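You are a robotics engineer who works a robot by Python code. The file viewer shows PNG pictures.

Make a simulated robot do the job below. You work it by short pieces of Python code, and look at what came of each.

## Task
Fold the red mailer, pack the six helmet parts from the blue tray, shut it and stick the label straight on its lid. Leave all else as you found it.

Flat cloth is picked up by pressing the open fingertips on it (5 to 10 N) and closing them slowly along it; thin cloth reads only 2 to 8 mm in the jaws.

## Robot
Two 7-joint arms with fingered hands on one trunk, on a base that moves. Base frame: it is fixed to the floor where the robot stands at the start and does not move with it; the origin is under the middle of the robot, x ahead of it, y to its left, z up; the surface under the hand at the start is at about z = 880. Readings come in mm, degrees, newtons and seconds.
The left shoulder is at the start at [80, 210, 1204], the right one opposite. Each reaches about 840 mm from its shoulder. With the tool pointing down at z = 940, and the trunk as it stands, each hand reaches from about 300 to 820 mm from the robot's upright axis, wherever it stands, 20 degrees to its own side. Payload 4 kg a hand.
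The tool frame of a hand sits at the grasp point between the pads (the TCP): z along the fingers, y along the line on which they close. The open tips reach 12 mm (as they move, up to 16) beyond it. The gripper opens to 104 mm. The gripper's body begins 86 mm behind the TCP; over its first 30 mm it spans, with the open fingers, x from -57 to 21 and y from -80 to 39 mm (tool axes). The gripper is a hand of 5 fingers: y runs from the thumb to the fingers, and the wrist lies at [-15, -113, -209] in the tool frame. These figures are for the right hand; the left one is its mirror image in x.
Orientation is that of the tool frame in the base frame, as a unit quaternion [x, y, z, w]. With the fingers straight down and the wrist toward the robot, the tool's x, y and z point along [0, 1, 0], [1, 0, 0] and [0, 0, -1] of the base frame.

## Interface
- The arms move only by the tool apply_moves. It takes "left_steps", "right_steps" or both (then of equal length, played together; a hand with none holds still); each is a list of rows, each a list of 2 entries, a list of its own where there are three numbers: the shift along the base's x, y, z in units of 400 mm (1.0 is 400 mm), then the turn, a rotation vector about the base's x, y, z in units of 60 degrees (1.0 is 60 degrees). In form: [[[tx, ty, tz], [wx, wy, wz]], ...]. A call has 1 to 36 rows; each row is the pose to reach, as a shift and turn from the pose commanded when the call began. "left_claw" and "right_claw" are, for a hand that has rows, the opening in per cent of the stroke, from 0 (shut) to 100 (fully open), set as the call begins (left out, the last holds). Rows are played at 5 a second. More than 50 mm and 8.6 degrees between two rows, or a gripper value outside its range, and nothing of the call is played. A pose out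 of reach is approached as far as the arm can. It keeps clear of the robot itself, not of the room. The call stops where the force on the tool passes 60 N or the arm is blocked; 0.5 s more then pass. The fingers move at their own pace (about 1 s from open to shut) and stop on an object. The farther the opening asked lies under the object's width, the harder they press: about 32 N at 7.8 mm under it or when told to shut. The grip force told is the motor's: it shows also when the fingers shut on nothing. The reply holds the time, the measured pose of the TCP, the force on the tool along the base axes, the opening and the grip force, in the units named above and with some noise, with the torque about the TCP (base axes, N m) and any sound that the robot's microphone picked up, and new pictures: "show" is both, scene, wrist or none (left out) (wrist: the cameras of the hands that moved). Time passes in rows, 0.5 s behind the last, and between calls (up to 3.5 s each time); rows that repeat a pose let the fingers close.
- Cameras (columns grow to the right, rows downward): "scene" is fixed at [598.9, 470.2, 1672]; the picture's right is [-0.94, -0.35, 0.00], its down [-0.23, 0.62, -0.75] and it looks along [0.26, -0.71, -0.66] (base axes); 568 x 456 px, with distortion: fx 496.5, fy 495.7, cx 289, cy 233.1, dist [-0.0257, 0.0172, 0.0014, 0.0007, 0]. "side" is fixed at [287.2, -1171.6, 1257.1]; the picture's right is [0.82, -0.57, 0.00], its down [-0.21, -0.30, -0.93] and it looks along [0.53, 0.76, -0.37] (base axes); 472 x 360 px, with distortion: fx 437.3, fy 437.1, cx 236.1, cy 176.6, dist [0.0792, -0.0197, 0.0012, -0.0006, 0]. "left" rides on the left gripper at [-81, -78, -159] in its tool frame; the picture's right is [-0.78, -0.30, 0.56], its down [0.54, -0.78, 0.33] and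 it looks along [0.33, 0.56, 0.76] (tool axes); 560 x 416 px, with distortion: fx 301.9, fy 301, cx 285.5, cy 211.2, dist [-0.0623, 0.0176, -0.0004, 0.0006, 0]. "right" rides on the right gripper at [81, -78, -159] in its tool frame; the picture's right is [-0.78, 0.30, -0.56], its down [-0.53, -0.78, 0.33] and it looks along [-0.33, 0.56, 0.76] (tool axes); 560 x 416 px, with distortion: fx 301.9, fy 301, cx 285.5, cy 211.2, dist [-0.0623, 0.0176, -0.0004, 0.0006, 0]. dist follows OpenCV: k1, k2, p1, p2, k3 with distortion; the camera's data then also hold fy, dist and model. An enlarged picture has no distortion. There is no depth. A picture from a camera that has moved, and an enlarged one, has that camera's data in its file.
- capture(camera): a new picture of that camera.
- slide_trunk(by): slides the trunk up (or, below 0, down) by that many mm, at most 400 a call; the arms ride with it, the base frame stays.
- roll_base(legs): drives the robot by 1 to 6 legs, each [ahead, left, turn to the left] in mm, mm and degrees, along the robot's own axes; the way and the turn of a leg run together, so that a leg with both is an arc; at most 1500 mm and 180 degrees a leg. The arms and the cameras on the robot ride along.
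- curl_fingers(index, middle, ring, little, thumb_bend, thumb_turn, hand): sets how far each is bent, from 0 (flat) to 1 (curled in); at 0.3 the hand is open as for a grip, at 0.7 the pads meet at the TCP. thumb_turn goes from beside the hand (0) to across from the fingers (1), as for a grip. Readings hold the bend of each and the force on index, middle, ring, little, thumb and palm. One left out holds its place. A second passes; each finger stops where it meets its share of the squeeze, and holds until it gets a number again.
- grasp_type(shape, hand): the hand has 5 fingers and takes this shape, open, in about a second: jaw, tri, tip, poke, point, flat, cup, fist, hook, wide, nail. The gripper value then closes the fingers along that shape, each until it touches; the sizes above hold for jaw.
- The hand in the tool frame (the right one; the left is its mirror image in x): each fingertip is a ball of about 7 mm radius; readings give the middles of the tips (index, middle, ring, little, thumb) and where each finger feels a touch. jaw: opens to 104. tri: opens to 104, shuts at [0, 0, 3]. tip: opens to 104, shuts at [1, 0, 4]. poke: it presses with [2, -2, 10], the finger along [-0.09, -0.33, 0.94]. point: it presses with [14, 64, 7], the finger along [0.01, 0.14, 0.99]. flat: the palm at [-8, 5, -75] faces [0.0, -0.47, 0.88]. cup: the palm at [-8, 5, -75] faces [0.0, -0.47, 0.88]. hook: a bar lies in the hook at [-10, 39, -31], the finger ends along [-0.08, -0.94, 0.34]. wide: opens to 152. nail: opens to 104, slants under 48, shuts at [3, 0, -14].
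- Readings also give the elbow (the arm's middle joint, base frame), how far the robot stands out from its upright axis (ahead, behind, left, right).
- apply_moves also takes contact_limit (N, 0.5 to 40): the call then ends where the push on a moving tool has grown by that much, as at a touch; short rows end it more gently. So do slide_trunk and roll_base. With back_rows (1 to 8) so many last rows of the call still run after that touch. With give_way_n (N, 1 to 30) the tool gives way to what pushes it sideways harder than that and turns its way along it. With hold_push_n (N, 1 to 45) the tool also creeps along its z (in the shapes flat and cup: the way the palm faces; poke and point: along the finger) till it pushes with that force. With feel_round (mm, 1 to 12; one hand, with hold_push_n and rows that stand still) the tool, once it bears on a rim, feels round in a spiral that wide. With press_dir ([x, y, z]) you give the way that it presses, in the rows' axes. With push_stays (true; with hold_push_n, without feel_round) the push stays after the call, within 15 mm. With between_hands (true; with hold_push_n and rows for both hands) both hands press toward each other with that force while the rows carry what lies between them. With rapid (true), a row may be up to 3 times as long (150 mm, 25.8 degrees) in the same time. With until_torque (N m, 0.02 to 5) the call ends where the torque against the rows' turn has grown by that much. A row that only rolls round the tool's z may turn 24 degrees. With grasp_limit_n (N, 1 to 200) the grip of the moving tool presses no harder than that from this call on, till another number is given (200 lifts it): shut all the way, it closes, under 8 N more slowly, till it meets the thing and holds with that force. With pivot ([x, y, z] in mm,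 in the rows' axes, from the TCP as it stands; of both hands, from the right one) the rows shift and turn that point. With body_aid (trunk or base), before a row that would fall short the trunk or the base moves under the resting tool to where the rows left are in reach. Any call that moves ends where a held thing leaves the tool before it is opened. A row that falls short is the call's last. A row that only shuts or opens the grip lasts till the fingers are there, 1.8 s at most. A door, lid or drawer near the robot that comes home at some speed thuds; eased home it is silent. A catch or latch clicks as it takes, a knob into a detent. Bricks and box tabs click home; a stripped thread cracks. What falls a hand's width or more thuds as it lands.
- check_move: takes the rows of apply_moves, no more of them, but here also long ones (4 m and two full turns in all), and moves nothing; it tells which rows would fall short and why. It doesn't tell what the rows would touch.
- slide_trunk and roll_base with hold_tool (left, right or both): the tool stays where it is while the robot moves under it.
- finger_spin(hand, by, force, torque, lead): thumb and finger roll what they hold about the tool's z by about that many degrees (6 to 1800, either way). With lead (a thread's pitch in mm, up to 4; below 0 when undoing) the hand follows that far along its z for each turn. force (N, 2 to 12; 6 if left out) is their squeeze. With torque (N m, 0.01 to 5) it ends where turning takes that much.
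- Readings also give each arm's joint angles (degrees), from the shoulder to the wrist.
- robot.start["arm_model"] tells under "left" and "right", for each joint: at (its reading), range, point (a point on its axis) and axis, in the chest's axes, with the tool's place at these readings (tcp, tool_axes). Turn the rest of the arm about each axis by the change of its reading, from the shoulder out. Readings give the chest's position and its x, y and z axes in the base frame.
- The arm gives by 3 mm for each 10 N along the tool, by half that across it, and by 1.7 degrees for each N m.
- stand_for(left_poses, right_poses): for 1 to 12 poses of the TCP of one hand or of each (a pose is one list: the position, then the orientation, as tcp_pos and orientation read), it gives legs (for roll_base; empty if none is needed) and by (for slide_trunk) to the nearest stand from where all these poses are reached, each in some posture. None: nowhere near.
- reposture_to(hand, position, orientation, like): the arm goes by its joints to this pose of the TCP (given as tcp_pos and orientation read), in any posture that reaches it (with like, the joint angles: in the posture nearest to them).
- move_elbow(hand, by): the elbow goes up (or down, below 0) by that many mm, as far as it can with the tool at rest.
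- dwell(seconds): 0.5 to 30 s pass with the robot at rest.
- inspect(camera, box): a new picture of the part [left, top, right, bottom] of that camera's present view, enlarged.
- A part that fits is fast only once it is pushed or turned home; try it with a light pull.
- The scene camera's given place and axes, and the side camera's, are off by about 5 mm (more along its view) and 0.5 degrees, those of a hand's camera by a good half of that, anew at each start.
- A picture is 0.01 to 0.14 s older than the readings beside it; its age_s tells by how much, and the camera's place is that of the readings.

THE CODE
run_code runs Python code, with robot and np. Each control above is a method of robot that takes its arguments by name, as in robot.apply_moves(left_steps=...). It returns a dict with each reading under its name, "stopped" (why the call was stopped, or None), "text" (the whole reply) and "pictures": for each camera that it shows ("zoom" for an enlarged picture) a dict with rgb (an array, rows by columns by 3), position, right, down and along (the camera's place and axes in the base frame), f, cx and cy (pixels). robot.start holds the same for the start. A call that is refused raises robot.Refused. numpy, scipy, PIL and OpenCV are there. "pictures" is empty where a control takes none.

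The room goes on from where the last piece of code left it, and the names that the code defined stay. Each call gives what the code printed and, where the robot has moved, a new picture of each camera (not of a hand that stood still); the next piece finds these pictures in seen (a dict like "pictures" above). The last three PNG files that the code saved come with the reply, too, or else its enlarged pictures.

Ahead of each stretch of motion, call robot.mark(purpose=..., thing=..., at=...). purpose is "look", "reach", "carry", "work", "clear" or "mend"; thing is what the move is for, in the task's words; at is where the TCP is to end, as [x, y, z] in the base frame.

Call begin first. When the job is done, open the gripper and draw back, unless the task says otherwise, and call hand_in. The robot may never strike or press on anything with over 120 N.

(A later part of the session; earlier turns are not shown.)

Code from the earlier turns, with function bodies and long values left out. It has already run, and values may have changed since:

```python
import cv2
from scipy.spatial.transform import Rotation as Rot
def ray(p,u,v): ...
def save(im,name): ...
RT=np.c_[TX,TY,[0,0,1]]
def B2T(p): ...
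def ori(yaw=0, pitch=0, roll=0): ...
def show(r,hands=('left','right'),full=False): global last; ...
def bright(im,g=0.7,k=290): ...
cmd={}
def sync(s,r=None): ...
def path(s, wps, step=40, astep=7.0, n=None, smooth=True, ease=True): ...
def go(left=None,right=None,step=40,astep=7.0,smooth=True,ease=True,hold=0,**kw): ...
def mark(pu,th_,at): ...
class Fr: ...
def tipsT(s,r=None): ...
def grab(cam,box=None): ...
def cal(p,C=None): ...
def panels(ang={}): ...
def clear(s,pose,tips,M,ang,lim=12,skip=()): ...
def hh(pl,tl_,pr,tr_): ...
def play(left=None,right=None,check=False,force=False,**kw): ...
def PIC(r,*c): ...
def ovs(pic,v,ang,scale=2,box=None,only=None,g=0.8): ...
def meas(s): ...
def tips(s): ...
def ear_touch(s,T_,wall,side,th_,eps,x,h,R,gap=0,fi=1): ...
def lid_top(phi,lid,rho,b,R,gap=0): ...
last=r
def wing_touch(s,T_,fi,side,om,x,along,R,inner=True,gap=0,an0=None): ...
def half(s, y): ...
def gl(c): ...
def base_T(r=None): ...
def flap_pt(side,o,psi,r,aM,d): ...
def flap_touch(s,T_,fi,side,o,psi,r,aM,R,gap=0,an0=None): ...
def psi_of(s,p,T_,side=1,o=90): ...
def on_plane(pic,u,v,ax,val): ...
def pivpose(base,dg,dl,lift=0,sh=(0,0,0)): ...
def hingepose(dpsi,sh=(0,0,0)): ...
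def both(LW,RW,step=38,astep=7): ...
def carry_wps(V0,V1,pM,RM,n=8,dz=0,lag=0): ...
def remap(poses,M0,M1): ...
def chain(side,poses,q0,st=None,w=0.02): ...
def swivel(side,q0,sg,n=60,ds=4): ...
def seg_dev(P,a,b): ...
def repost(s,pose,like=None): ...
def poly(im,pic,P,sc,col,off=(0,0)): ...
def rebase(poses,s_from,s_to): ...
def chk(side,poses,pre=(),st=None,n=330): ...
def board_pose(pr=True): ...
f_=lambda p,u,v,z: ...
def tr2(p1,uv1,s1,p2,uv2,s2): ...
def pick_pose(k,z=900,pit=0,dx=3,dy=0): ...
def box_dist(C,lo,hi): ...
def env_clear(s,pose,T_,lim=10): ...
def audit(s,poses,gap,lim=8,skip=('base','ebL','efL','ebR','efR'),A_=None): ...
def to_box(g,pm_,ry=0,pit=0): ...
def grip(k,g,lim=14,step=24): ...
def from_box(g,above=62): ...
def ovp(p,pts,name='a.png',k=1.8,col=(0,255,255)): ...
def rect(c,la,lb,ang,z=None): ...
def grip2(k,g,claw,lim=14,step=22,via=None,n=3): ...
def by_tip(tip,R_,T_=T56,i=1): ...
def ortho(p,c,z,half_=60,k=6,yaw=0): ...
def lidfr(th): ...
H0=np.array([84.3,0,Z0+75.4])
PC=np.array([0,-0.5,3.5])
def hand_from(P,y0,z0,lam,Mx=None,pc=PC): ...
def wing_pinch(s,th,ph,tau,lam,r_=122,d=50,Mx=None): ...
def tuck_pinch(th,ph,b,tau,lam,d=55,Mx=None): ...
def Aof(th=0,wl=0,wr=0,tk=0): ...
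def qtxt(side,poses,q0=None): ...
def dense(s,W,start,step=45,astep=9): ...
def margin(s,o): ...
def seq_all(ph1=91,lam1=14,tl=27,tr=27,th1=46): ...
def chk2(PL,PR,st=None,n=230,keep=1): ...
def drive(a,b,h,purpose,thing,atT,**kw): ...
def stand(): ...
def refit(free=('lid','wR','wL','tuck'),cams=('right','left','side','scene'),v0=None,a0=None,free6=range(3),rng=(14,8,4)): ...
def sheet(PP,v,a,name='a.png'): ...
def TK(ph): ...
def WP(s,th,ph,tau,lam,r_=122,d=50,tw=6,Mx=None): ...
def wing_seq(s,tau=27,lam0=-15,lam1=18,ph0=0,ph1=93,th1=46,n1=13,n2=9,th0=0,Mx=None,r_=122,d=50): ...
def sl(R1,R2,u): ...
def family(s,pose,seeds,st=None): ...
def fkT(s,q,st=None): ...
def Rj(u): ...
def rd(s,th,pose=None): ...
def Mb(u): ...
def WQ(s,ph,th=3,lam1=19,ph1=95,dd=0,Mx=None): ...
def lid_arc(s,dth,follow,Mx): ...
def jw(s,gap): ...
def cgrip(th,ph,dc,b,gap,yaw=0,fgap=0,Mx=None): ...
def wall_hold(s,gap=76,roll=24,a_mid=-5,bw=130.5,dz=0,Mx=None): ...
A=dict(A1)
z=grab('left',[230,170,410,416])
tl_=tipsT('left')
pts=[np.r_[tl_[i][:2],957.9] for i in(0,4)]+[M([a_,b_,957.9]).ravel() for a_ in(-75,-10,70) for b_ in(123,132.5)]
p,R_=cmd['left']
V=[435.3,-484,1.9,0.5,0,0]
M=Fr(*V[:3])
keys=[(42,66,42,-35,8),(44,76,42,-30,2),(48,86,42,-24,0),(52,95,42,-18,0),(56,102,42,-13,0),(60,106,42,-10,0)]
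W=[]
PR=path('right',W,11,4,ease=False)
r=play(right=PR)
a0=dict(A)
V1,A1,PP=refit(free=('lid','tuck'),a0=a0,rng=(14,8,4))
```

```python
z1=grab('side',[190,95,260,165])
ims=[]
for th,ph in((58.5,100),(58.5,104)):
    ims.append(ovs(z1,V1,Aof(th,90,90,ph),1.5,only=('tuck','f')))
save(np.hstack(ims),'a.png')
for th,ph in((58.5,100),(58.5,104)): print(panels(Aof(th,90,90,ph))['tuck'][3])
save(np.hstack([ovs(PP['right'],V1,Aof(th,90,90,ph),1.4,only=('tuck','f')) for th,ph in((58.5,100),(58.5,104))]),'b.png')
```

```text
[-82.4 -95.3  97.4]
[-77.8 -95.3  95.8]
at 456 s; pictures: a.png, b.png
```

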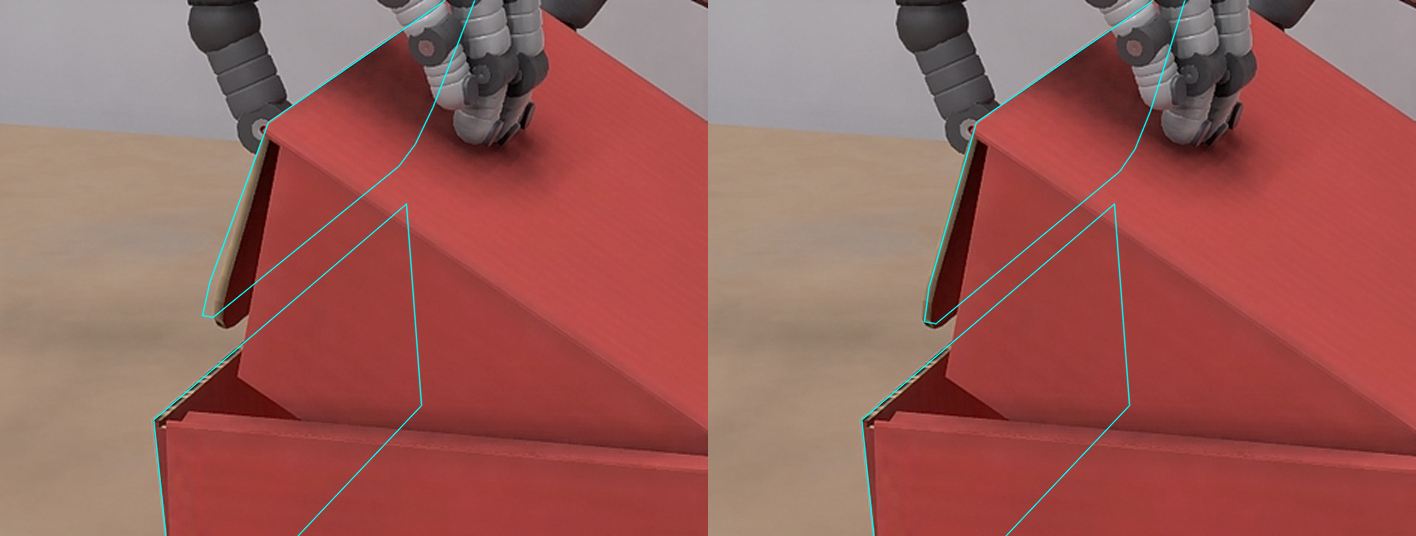

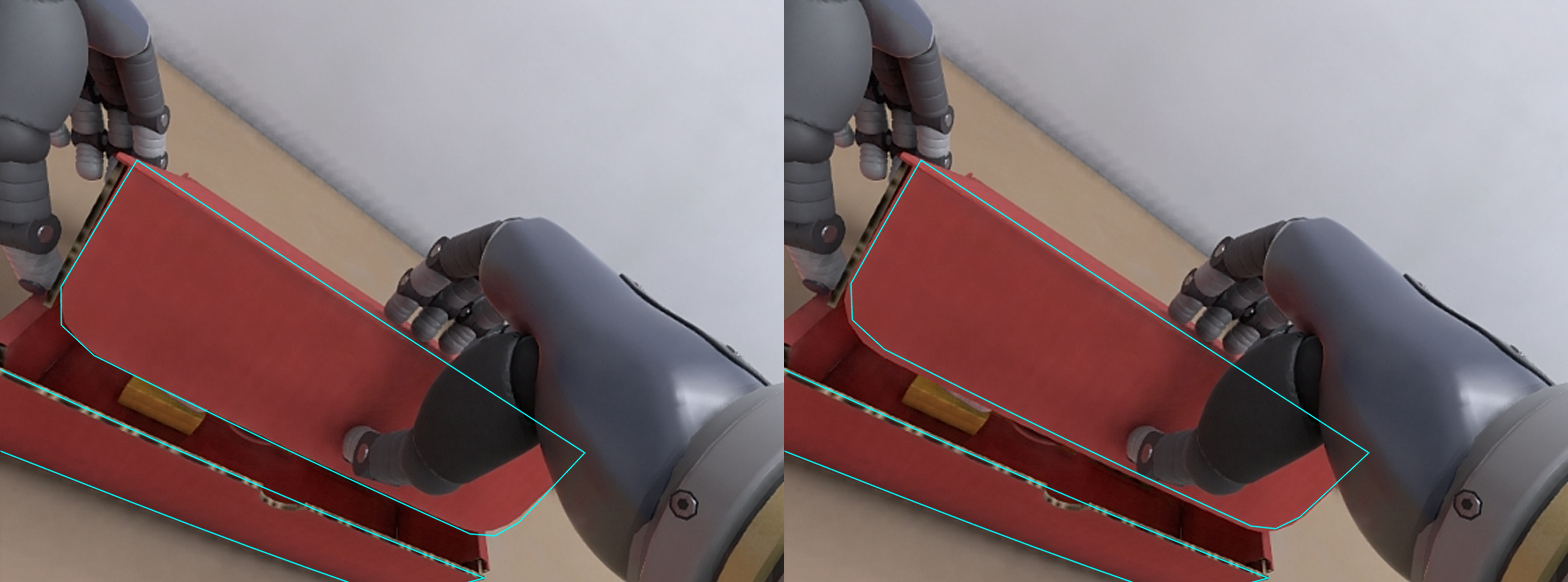

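```python
W=[cgrip(th,ph,dc,-10,50.6)[0] for th,ph,dc in((63,106.5,42),(66,106.5,41.5),(69,106,41),(71.5,105,40))]
r=play(right=W); print(r.get('right_touch'),r.get('left_touch')); show(r,('left',))
if not r['stopped']: cmd['right']=W[-1]
z1=grab('side',[190,95,260,165]); save(ovs(z1,V,Aof(70,90,90,103),1.6,only=('tuck','f','lid')),'a.png')
print(M.inv(tipsT('right')).round(1))
```

```text
t 457.8 stopped None {}
  right T [ 379.6 -496.7  991.2] yaw,pitch,roll [ 1.9 32.2 -0.2] F [-2.  -1.1  2.3] gap 51.2 grip 0.0 ff [1.7, 2.7, 0.0, 0.1, 3.5, 0.0] elbow [  64. -785. 1013.] q [-18.  29. -40.  83. -44. -74.  66.]
[[6.4, 27.8, 6.8], [-13.3, 29.4, 9.6], None, None, [1.3, -28.8, 8.0]] [[-7.3, 46.8, 10.4], None, None, None, [-5.1, -52.5, 10.0]]
t 457.8 stopped None {}
  left T [ 427.7 -343.9  964.3] yaw,pitch,roll [  5.9  -1.4 -24.4] F [ 0.1  4.9 20.2] gap 74.5 grip 0.7 ff [2.8, 0.0, 0.0, 0.0, 16.8, 0.0] elbow [  46. -344. 1035.] q [ 15.  39.  -4.  70.  31. -77.  -4.]
[[ -26.    -4.3 1004.2]
 [ -26.3  -21.4 1005.7]
 [ -28.9  -39.3 1008.4]
 [ -32.9  -54.1 1020.6]
 [ -83.1  -10.4  971.3]]
at 458 s; pictures: scene, right, side, a.png
```

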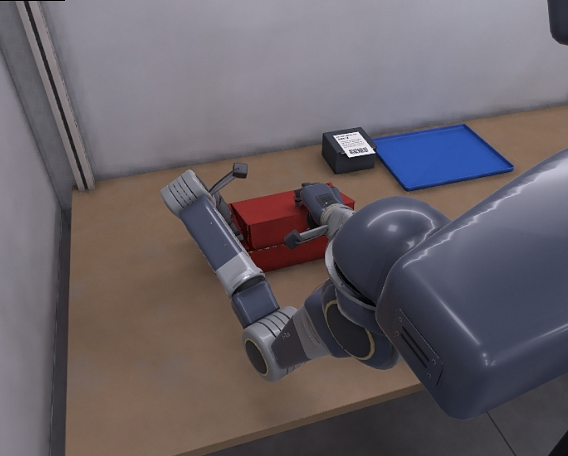

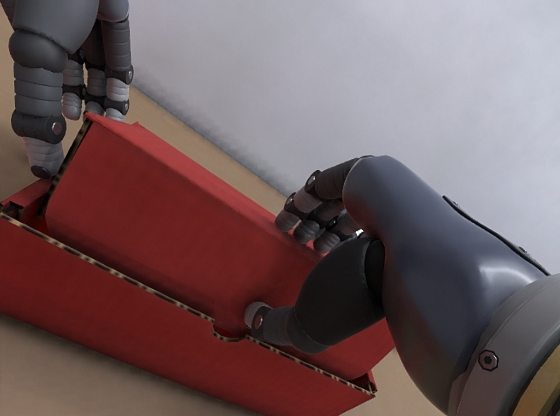

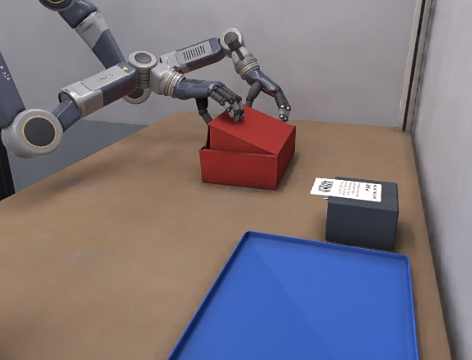

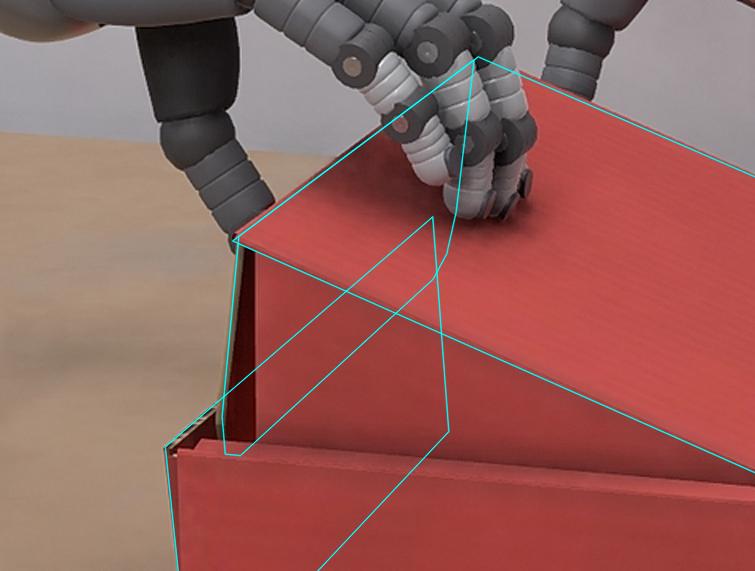

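```python
T50=np.array(last['right_fingertips']); T50[4]=jw('right',50.6)[4]
def lid_press(th,r_,pit,b=-21,Mx=None,T_=None,yaw=0):
    Mx=Mx or M; T_=jw('right',50.6) if T_ is None else T_; er,nl=lidfr(th); R_=ori(yaw,pit,0); X=H0+r_*er+8.5*nl+[0,b,0]
    return (Mx(X-R_@T_[1]).ravel(),Mx.R@R_)
keys=((72,130,28),(73.5,140,23),(76,146,19),(79,148,17),(82,149,16),(85,150,16),(87.5,150,16),(89.5,150,16))
W=[lid_press(*k) for k in keys]
for k,q in zip(keys,W): print(k,clear('right',q,jw('right',50.6),M,Aof(k[0],90,90,max(88,99-(k[0]-72)*0.6)),8,skip=('lid',)))
mark('work','mailer: lid, pressed shut',W[-1][0])
r=play(right=W); print(r.get('right_touch'),r.get('left_touch')); show(r,('left',))
if not r['stopped']: cmd['right']=W[-1]
z1=grab('side',[190,110,310,195]); save(ovs(z1,V,Aof(89,90,90,90),1.8,only=('lid',)),'a.png')
print(M.inv(tipsT('right')).round(1))
```

```text
(72, 130, 28) ['tuck-thT 7']
(73.5, 140, 23) []
(76, 146, 19) []
(79, 148, 17) []
(82, 149, 16) []
(85, 150, 16) []
(87.5, 150, 16) []
(89.5, 150, 16) []
t 459.8 stopped None {}
  right T [ 338.5 -497.2  960.9] yaw,pitch,roll [ 1.8 16.4 -0.1] F [-0.1 -0.3  1.2] gap 50.2 grip 0.1 ff [0.0, 1.9, 0.0, 0.0, 0.0, 0.0] elbow [  68. -779. 1014.] q [-20.  30. -37.  86. -29. -83.  60.]
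[None, [-8.6, 29.6, 11.5], None, None, None] [[-7.8, 46.4, 11.0], None, None, None, [-4.5, -53.3, 9.4]]
t 459.8 stopped None {}
  left T [ 429.  -344.5  964. ] yaw,pitch,roll [  6.   -1.3 -24.6] F [ 0.4  4.6 19.5] gap 74.4 grip 0.8 ff [2.7, 0.1, 0.0, 0.1, 16.9, 0.0] elbow [  46. -344. 1035.] q [ 15.  38.  -4.  70.  31. -77.  -4.]
[[ -64.7   -3.6  965.3]
 [ -66.9  -20.8  965.6]
 [ -66.4  -38.5  970.1]
 [ -66.9  -53.4  982.8]
 [-128.8  -10.8  947.8]]
at 460 s; pictures: scene, right, side, a.png
```

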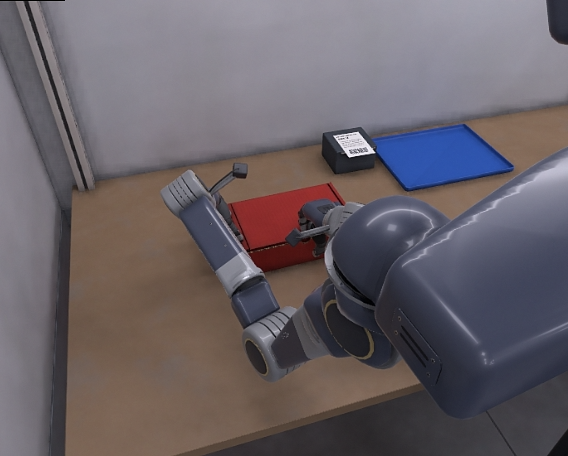

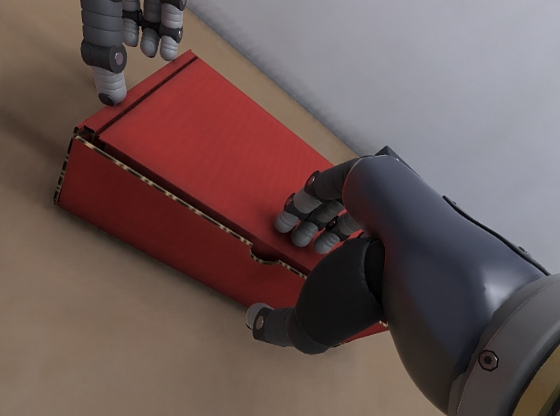

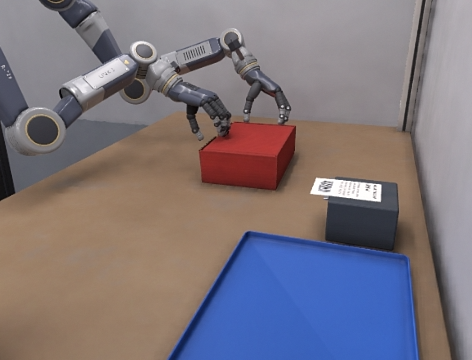

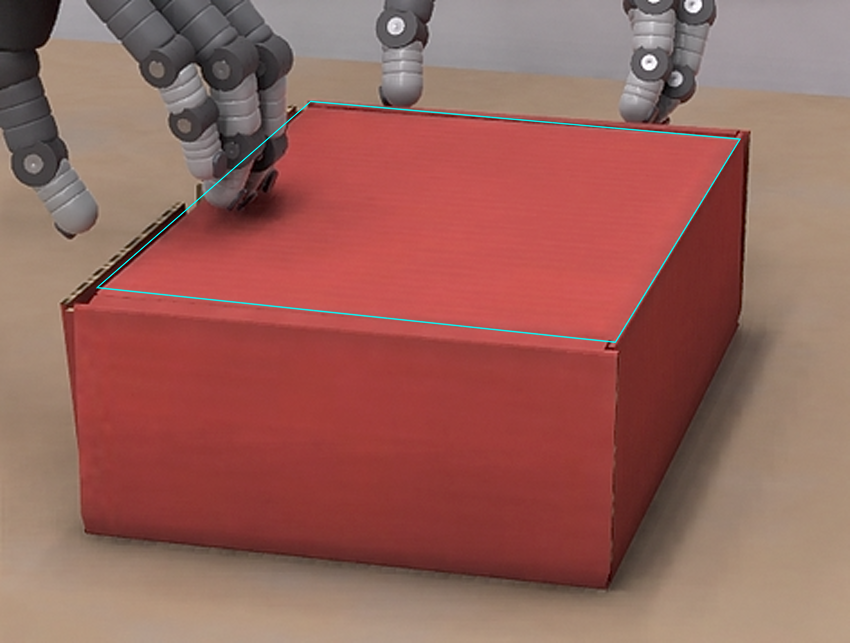

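```python
p,R_=cmd['right']
r=play(right=[(p-[0,0,h],R_) for h in(2,4,6,8)],contact_limit=6); print(r.get('right_touch'),M.inv(tipsT('right')).round(1))
z1=grab('side',[190,110,310,195]); save(cv2.resize(z1['rgb'],None,fx=1.8,fy=1.8),'a.png')
zl=grab('side',[295,165,415,255]); save(cv2.resize(zl['rgb'],None,fx=2,fy=2,interpolation=cv2.INTER_CUBIC),'b.png')
zc=grab('scene',[315,118,385,176]); save(cv2.resize(zc['rgb'],None,fx=1.6,fy=1.6,interpolation=cv2.INTER_CUBIC),'c.png')
```

```text
t 461.1 stopped None {}
  right T [ 336.4 -496.7  954.7] yaw,pitch,roll [ 1.7 16.7  0. ] F [-1.6 -0.3  6. ] gap 51.3 grip 0.0 ff [0.0, 6.8, 0.1, 0.1, 0.0, 0.0] elbow [  71. -775. 1013.] q [-20.  29. -37.  85. -30. -82.  61.]
[None, [-9.8, 31.2, 11.0], None, None, None] [[ -66.8   -3.   959.2]
 [ -67.6  -21.6  961.5]
 [ -68.6  -38.   963.9]
 [ -69.2  -52.9  976.6]
 [-130.9  -10.1  941.4]]
at 461 s; pictures: scene, right, side, a.png, b.png, c.png
```

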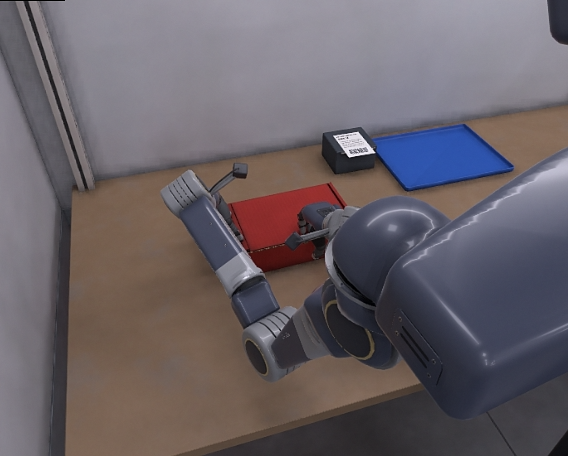

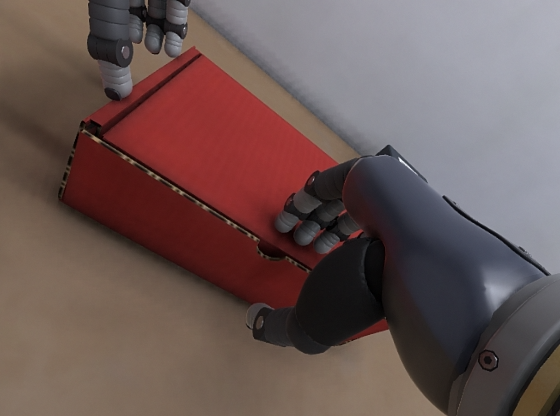

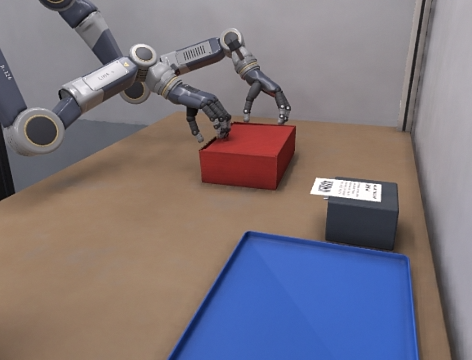

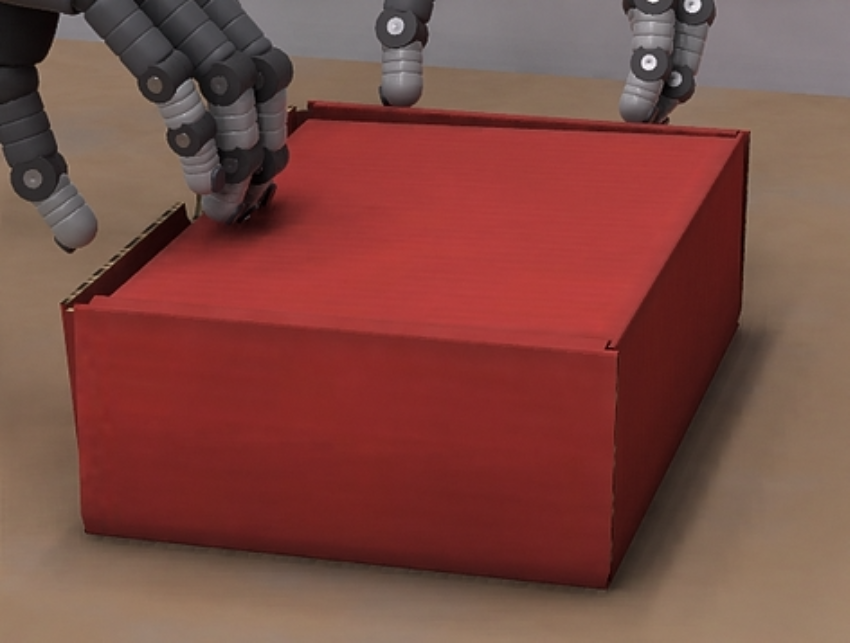

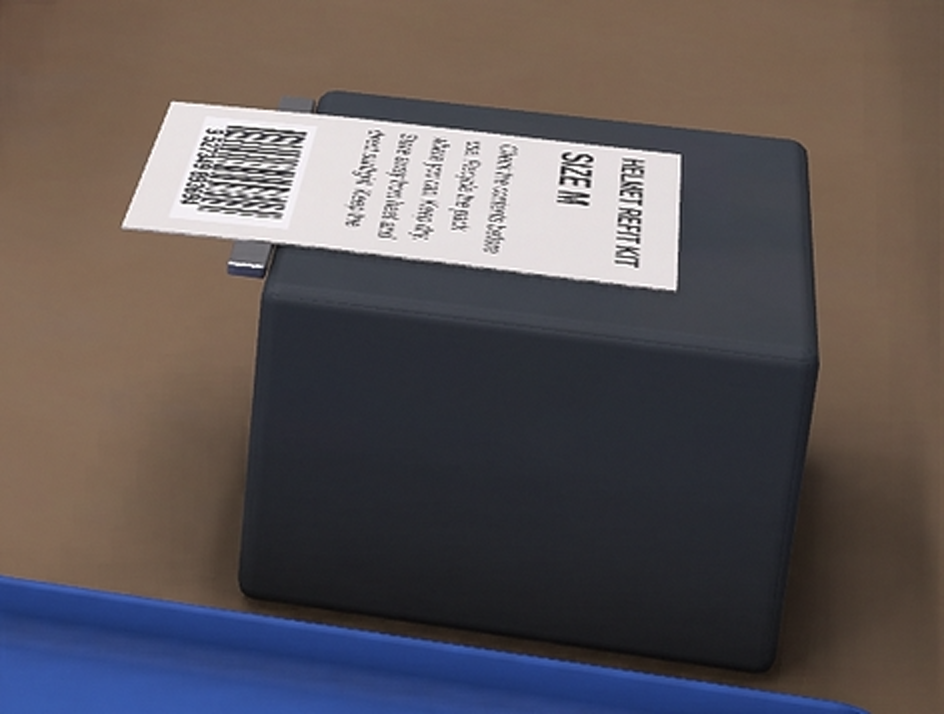

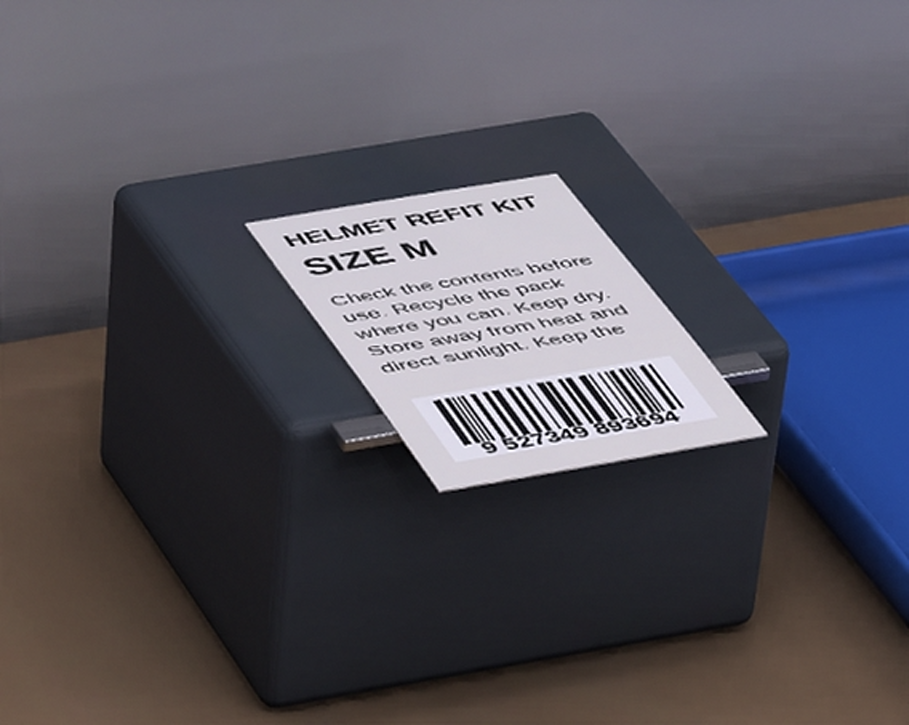

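```python
cs=[((439,491),(171,101)),((767,434),(122,228)),((556,174),(678,291)),((246,222),(681,154))]
LC=[]
for (u1,u2) in cs:
    try: X=tr2(zc,u1,1.6,zl,u2,2); print(X); LC.append(X)
    except Exception as e: print(e)
V=[435.3,-484,1.9,0.5,0,0]; M=Fr(*V[:3]); A=Aof(91,90,90,88)
def lab_pose(P,pit,yaw=0,tw=6.5):
    R_=ori(yaw,pit,0)@Rot.from_euler('z',-tw,degrees=True).as_matrix(); return (np.array(P,float)-R_@PC,R_)
for yw in(0,12):
    gL=lab_pose([637,-742.5,959.5],66,yw); pre=(gL[0]+[-48,0,8],gL[1]); put=lab_pose(M([-43,0,975]).ravel(),68,yw+1.9)
    Rc_=cmd['right'][1]
    W=[(cmd['right'][0]+[0,-5,35],Rc_),(np.array([400,-620,1030]),sl(Rc_,pre[1],0.35)),(np.array([520,-730,1000]),sl(Rc_,pre[1],0.85)),pre]
    PR=path('right',W,38,7); print(yw,len(PR),audit('right',PR[2:]+[gL],34,lim=14),[c for c in clear('right',gL,jw('right',34),M,A,25)])
    W2=[gL,(gL[0]+[-30,10,45],gL[1]),(put[0]+[40,-120,60],put[1]),put]
    print(chk('right',PR[::2]+W2))
    o=chain('right',PR+dense('right',W2,PR[-1]),last['right_joint angles'])
    for i in(len(PR)//2,len(PR)+1,-1): print('  ',o[i][0].round(0),round(o[i][1]),o[i][3][3].round(0),o[i][3][5].round(0))
```

```text
(array([ 621.7, -701.9,  955.3]), np.float64(0.6375378760800409))
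(array([ 622.2, -778. ,  955.1]), np.float64(0.5390328794845464))
(array([ 736.7, -777.8,  956. ]), np.float64(0.7606819961032583))
(array([ 736.2, -702.1,  956.4]), np.float64(0.6048554678930227))
0 14 [([634.0, -742.0, 961.0], ['label-th 6'])] []
every row is in reach
   [  9.  11. -33.  99. -43. -41.  44.] 0 [ -17. -846.  986.] [ 217. -694. 1099.]
   [  19.   39.  -50.   44. -116.  -34.  141.] 0 [ 113. -885. 1044.] [ 380. -765.  977.]
   [-19.  25. -49.  58. -93. -68. 106.] 0 [  49. -797. 1006.] [ 155. -521.  952.]
12 14 [([634.0, -743.0, 961.0], ['label-th 6'])] []
every row is in reach
   [ 13.  10. -31. 100. -28. -33.  30.] 0 [ -28. -848.  985.] [ 221. -722. 1098.]
   [ 12.  35. -17.  42.  -9.  28.  13.] 0 [  98. -852. 1029.] [ 391. -814.  977.]
   [-38.  13.  -5.  66.  53.  41. -60.] 0 [ -23. -799.  987.] [ 167. -570.  952.]
at 461 s; pictures: scene, side
```

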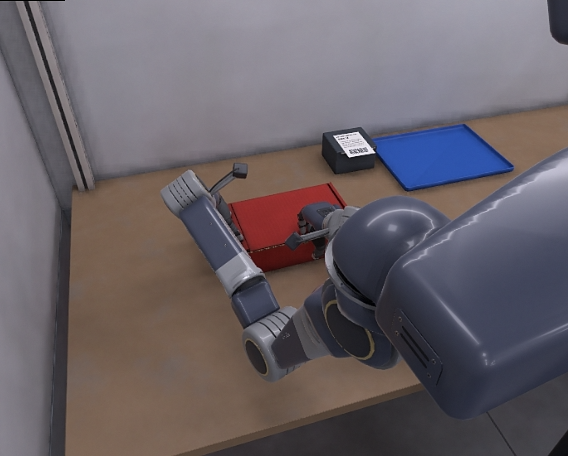

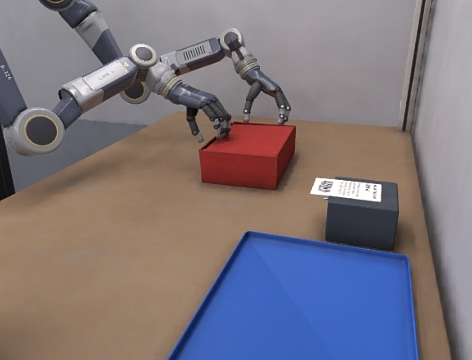

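```python
gL=lab_pose([635,-741.5,958],66,0); pre=(gL[0]+[-42,0,4],gL[1]); Rc_=cmd['right'][1]
W=[(cmd['right'][0]+[0,-4,36],Rc_),(np.array([400,-620,1030]),sl(Rc_,pre[1],0.35)),(np.array([515,-728,997]),sl(Rc_,pre[1],0.85)),pre]
hovL=(M([50,40,1070]).ravel(),ori(-15,0,0))
WL=[(cmd['left'][0]+[0,6,40],cmd['left'][1]),hovL]
PR=path('right',W,36,7); PL=path('left',WL,n=len(PR))
print([hh(a,jw('left',40),b,jw('right',40)) for a,b in list(zip(PL,PR))[::3]])
for q in PR[2:]:
    c=clear('right',q,jw('right',50),M,A,10)
    if c: print(q[0].round(0),c)
mark('reach','label',gL[0])
r=play(right=PR,left=PL,rc=38,grasp_limit_n=8)
sync('left'); print((PL[-1][0]-cmd['left'][0]).round(1),(PR[-1][0]-meas('right')[0]).round(1))
pL,pR=PIC(r,'left','right')
z1=grab('side',[190,110,310,195]); save(cv2.resize(z1['rgb'],None,fx=1.6,fy=1.6),'a.png')
zr=grab('right',[170,170,350,340]); save(cv2.resize(bright(zr['rgb']),None,fx=1.6,fy=1.6),'b.png')
```

```text
['cam/cam 118', 'cam/cam 146', 'cam/cam 187', 'cam/cam 244', 'thT/cam 248']
  off left [ 0.2 -0.8 -5.4] ang 0.2
t 465.6 stopped None {}
  left T [ 484.2 -443.2 1064.6] yaw,pitch,roll [-15.1   0.    0.1] F [-0.4 -0.6 -0.7] gap 76.7 grip 0.0 ff [0.1, 0.0, 0.0, 0.0, 0.0, 0.0] elbow [ 129. -363. 1109.] q [  3.  58. -17.  65.  21. -84.  -7.]
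  right T [ 589.7 -743.9  962.2] yaw,pitch,roll [ 2.5 65.8 -5.9] F [-0.1  0.4 -0.2] gap 39.9 grip 0.1 ff [0.0, 0.0, 0.0, 0.1, 0.0, 0.0] elbow [  81. -886. 1025.] q [  23.   32.  -50.   48. -124.  -36.  144.]
[-0.2  0.8  5.4] [0.3 2.5 1.7]
at 466 s; pictures: scene, right, left, side, a.png, b.png
```

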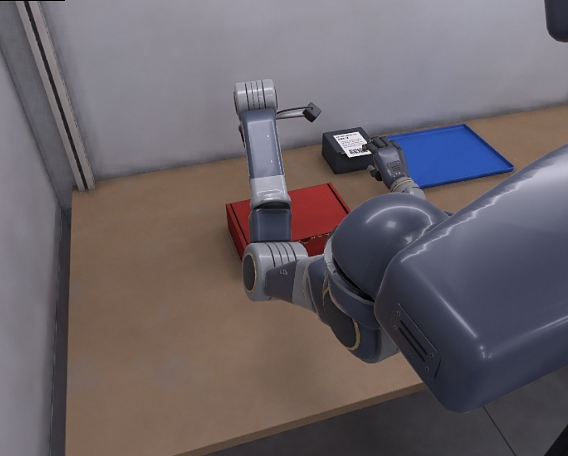

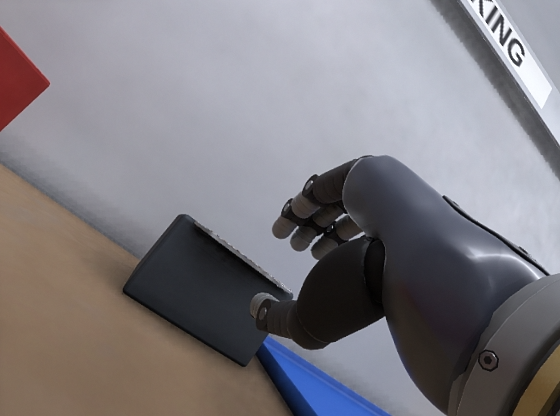

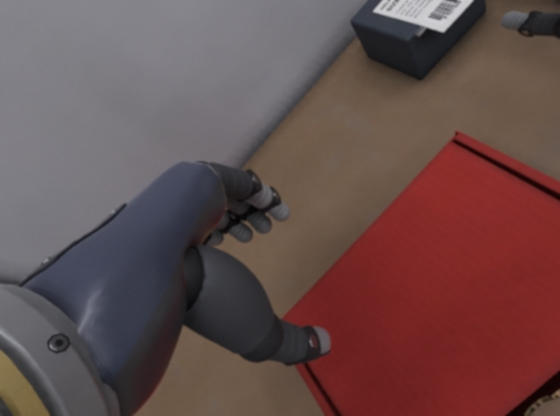

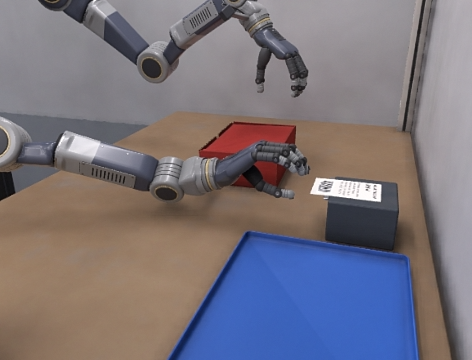

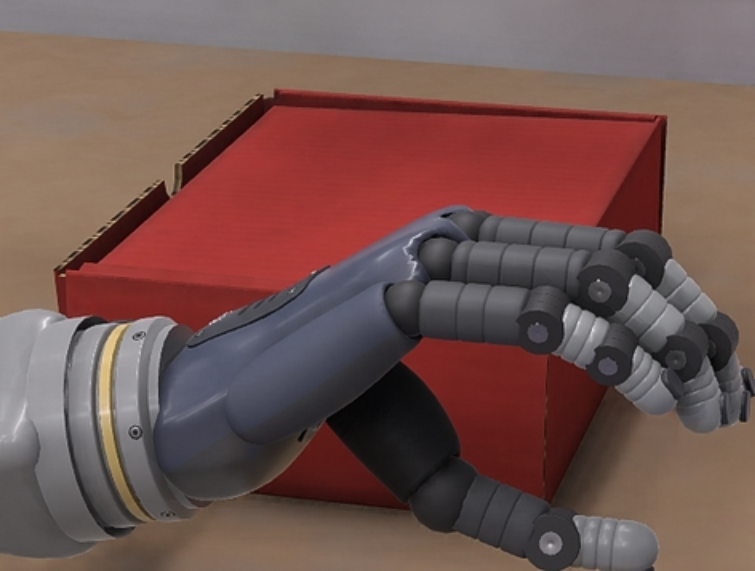

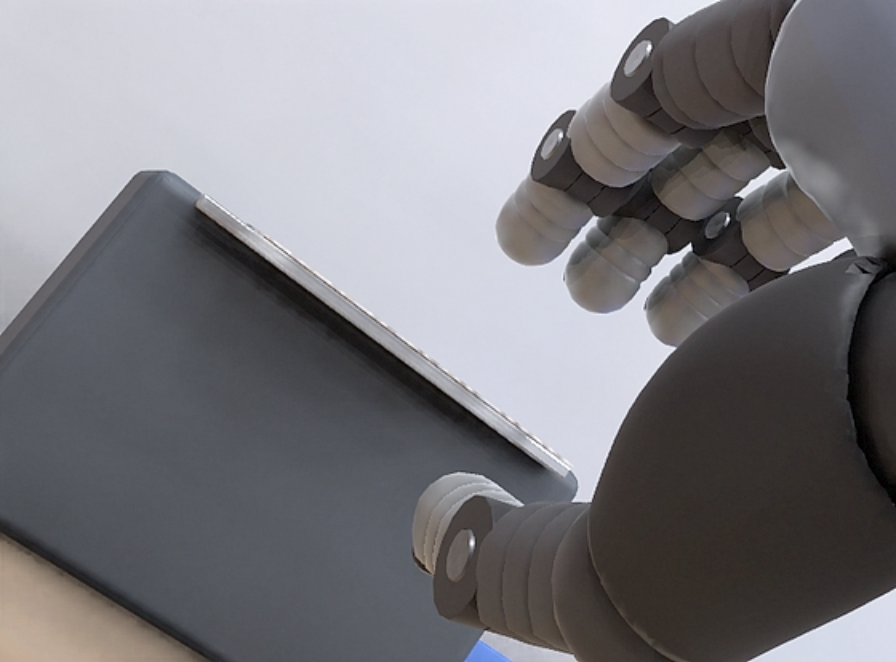

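```python
q=cal(zr); C_=B2T(np.array(q['position'])).ravel(); print(C_)
for u,v in((247,224),(400,338),(520,430)):
    d_=ray(q,u/1.6,v/1.6)@RT; t=(623-C_[0])/d_[0]; t2=(736-C_[0])/d_[0]; print((C_+t*d_).round(1),(C_+t2*d_).round(1))
zl=grab('side',[265,150,365,225]); save(cv2.resize(zl['rgb'],None,fx=2,fy=2,interpolation=cv2.INTER_CUBIC),'a.png')
zL=grab('left',[340,0,560,110]); save(cv2.resize(zL['rgb'],None,fx=2,fy=2,interpolation=cv2.INTER_CUBIC),'b.png')
print(tipsT('right').round(1))
```

```text
[ 408.7 -670.6  948.2]
[ 623.  -696.1  955.1] [ 736.  -709.6  958.7]
[ 623.  -732.1  955.2] [ 736.  -764.6  958.9]
[ 623.  -763.2  954.8] [ 736.  -812.   958.3]
[[ 604.5 -734.4  984.2]
 [ 604.9 -751.8  986.1]
 [ 601.6 -768.7  989.8]
 [ 592.5 -782.7  999. ]
 [ 581.4 -746.5  936. ]]
at 466 s; pictures: a.png, b.png
```

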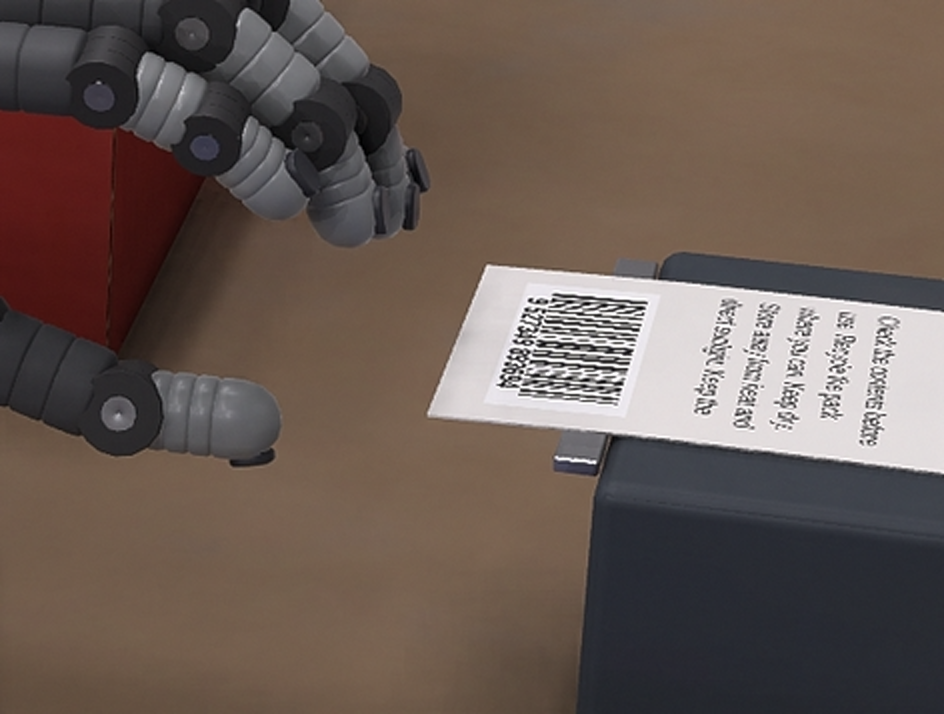

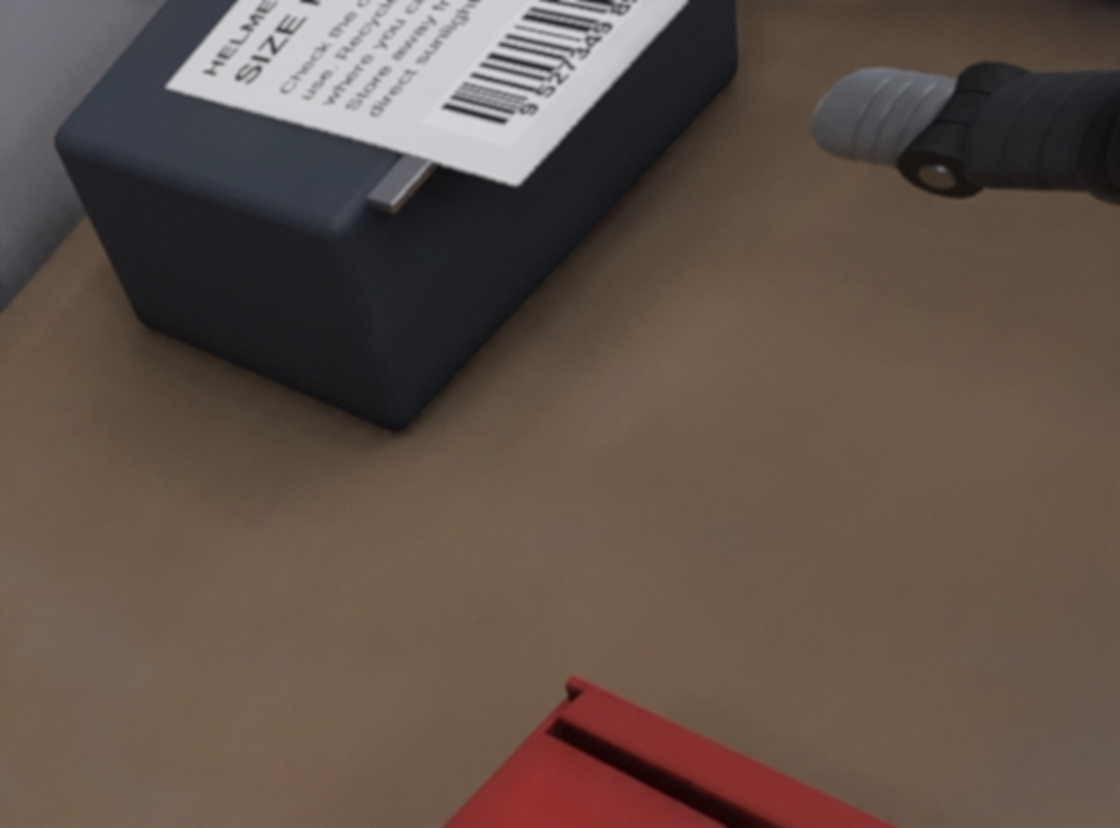

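```python
gL=lab_pose([635.3,-737,957.5],66,0,tw=5)
r=go(right=[(gL[0]+[-14,0,0],gL[1]),gL],step=14)
r=play(right=[gL]*2,rc=0,grasp_limit_n=8); print(r.get('right_touch'),tipsT('right').round(1))
zl=grab('side',[290,160,410,250]); save(cv2.resize(zl['rgb'],None,fx=2,fy=2,interpolation=cv2.INTER_CUBIC),'a.png')
zr=grab('right',[150,170,350,340]); save(cv2.resize(bright(zr['rgb']),None,fx=1.6,fy=1.6),'b.png')
```

```text
t 467.4 stopped None {}
  right T [ 632.4 -738.6  958.2] yaw,pitch,roll [ 1.9 65.8 -4.7] F [ 0.3  0.  -0.1] gap 39.9 grip 0.0 ff [0.1, 0.0, 0.1, 0.1, 0.0, 0.0] elbow [ 131. -869. 1051.] q [  14.   42.  -50.   32. -121.  -40.  152.]
t 469.7 stopped None {}
  right T [ 630.5 -738.9  959.1] yaw,pitch,roll [ 1.9 65.7 -4.5] F [ 1.2 -0.3  3.1] gap 0.0 grip 8.0 ff [6.6, 1.0, 1.0, 0.2, 5.0, 0.0] elbow [ 134. -868. 1051.] q [  14.   42.  -50.   32. -121.  -40.  152.]
[[5.9, 0.1, 6.5], [-10.5, -2.7, 5.3], [-26.4, -5.3, 2.8], None, [-1.1, -5.0, -2.9]] [[ 636.2 -732.   959.9]
 [ 634.7 -749.6  963.2]
 [ 632.6 -766.9  962.7]
 [ 621.3 -780.1  968.7]
 [ 629.5 -739.1  950. ]]
at 470 s; pictures: scene, right, side, a.png, b.png
```

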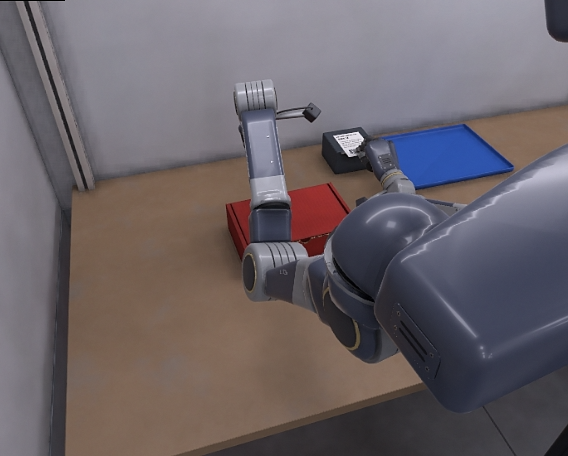

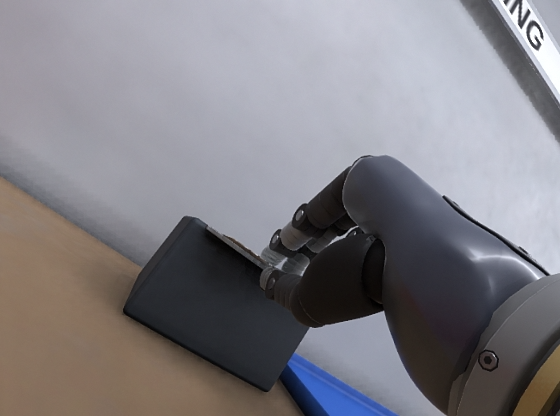

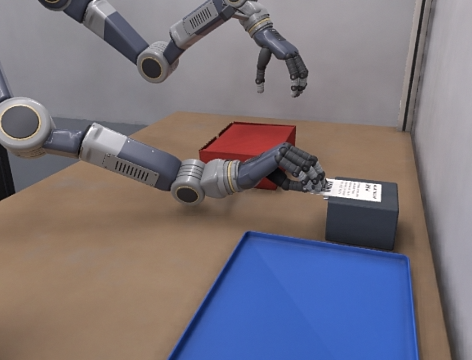

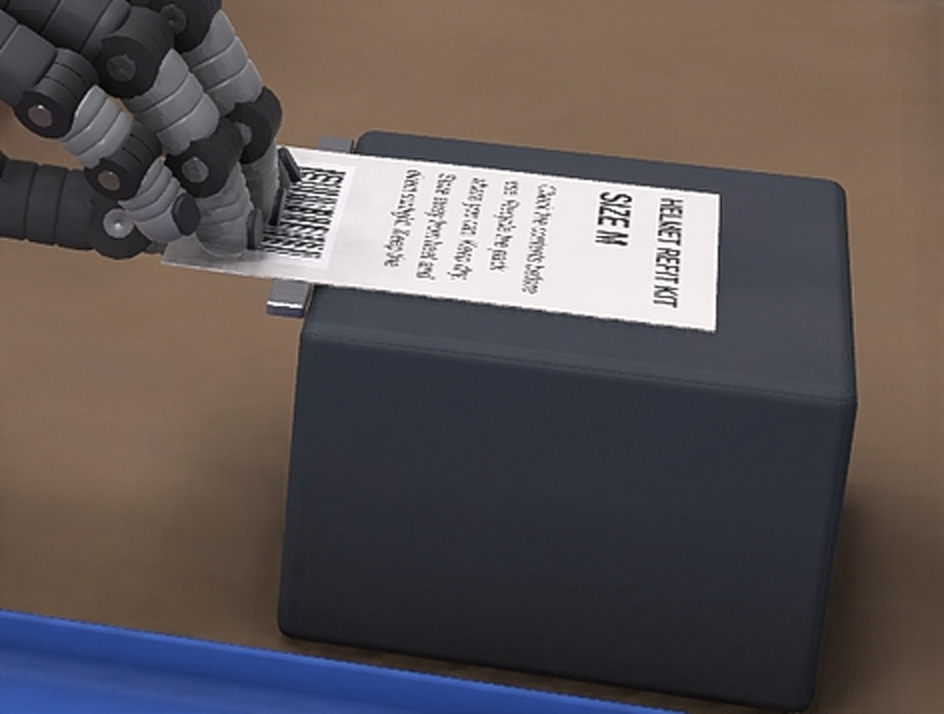

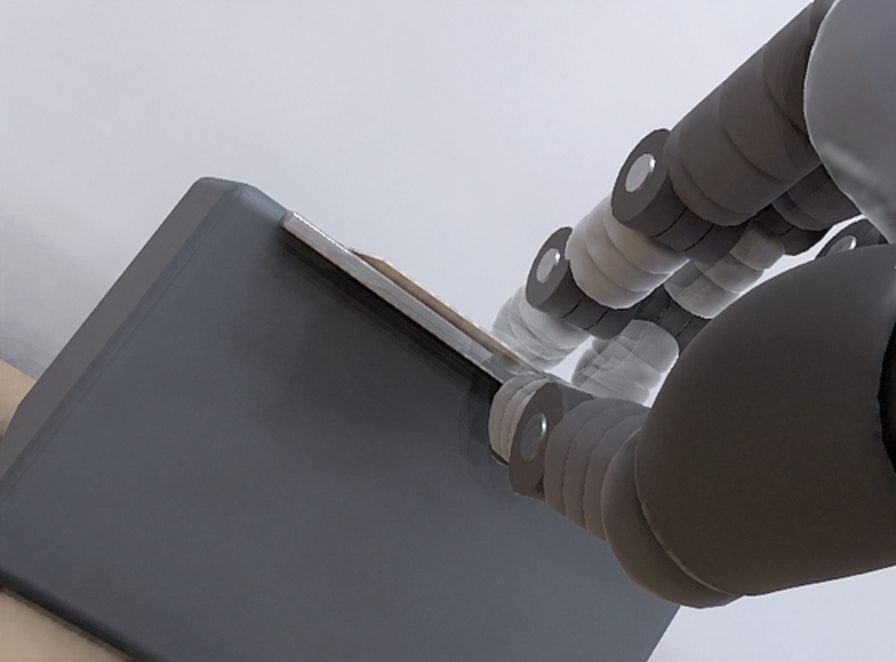

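```python
p,R_=cmd['right']
put=lab_pose(M([-43,0,975]).ravel(),66,1.9,tw=5)
W=[(p+[-2,0,8],R_),(p+[-10,0,28],R_),(p+[-40,8,62],R_)]
mark('carry','label',put[0])
r=play(right=path('right',W,14)); print(r.get('right_touch'))
zl=grab('side',[260,120,400,226]); save(cv2.resize(zl['rgb'],None,fx=2,fy=2,interpolation=cv2.INTER_CUBIC),'a.png')
zr=grab('right',[150,170,350,340]); save(cv2.resize(bright(zr['rgb']),None,fx=1.6,fy=1.6),'b.png')
zc=grab('scene',[325,108,405,176]); save(cv2.resize(zc['rgb'],None,fx=1.6,fy=1.6,interpolation=cv2.INTER_CUBIC),'c.png')
```

```text
t 471.5 stopped None {}
  right T [ 592.5 -730.1 1021.6] yaw,pitch,roll [ 2.  65.6 -4.6] F [-0.2 -0.2 -0.9] gap 0.0 grip 8.3 ff [4.4, 1.7, 0.0, 0.1, 6.7, 0.0] elbow [  81. -876. 1019.] q [  21.   31.  -43.   60. -114.  -27.  128.]
[[4.9, -3.0, 3.5], [-12.1, -3.4, 3.0], None, None, [-0.6, -3.1, 3.1]]
at 472 s; pictures: scene, right, side, a.png, b.png, c.png
```

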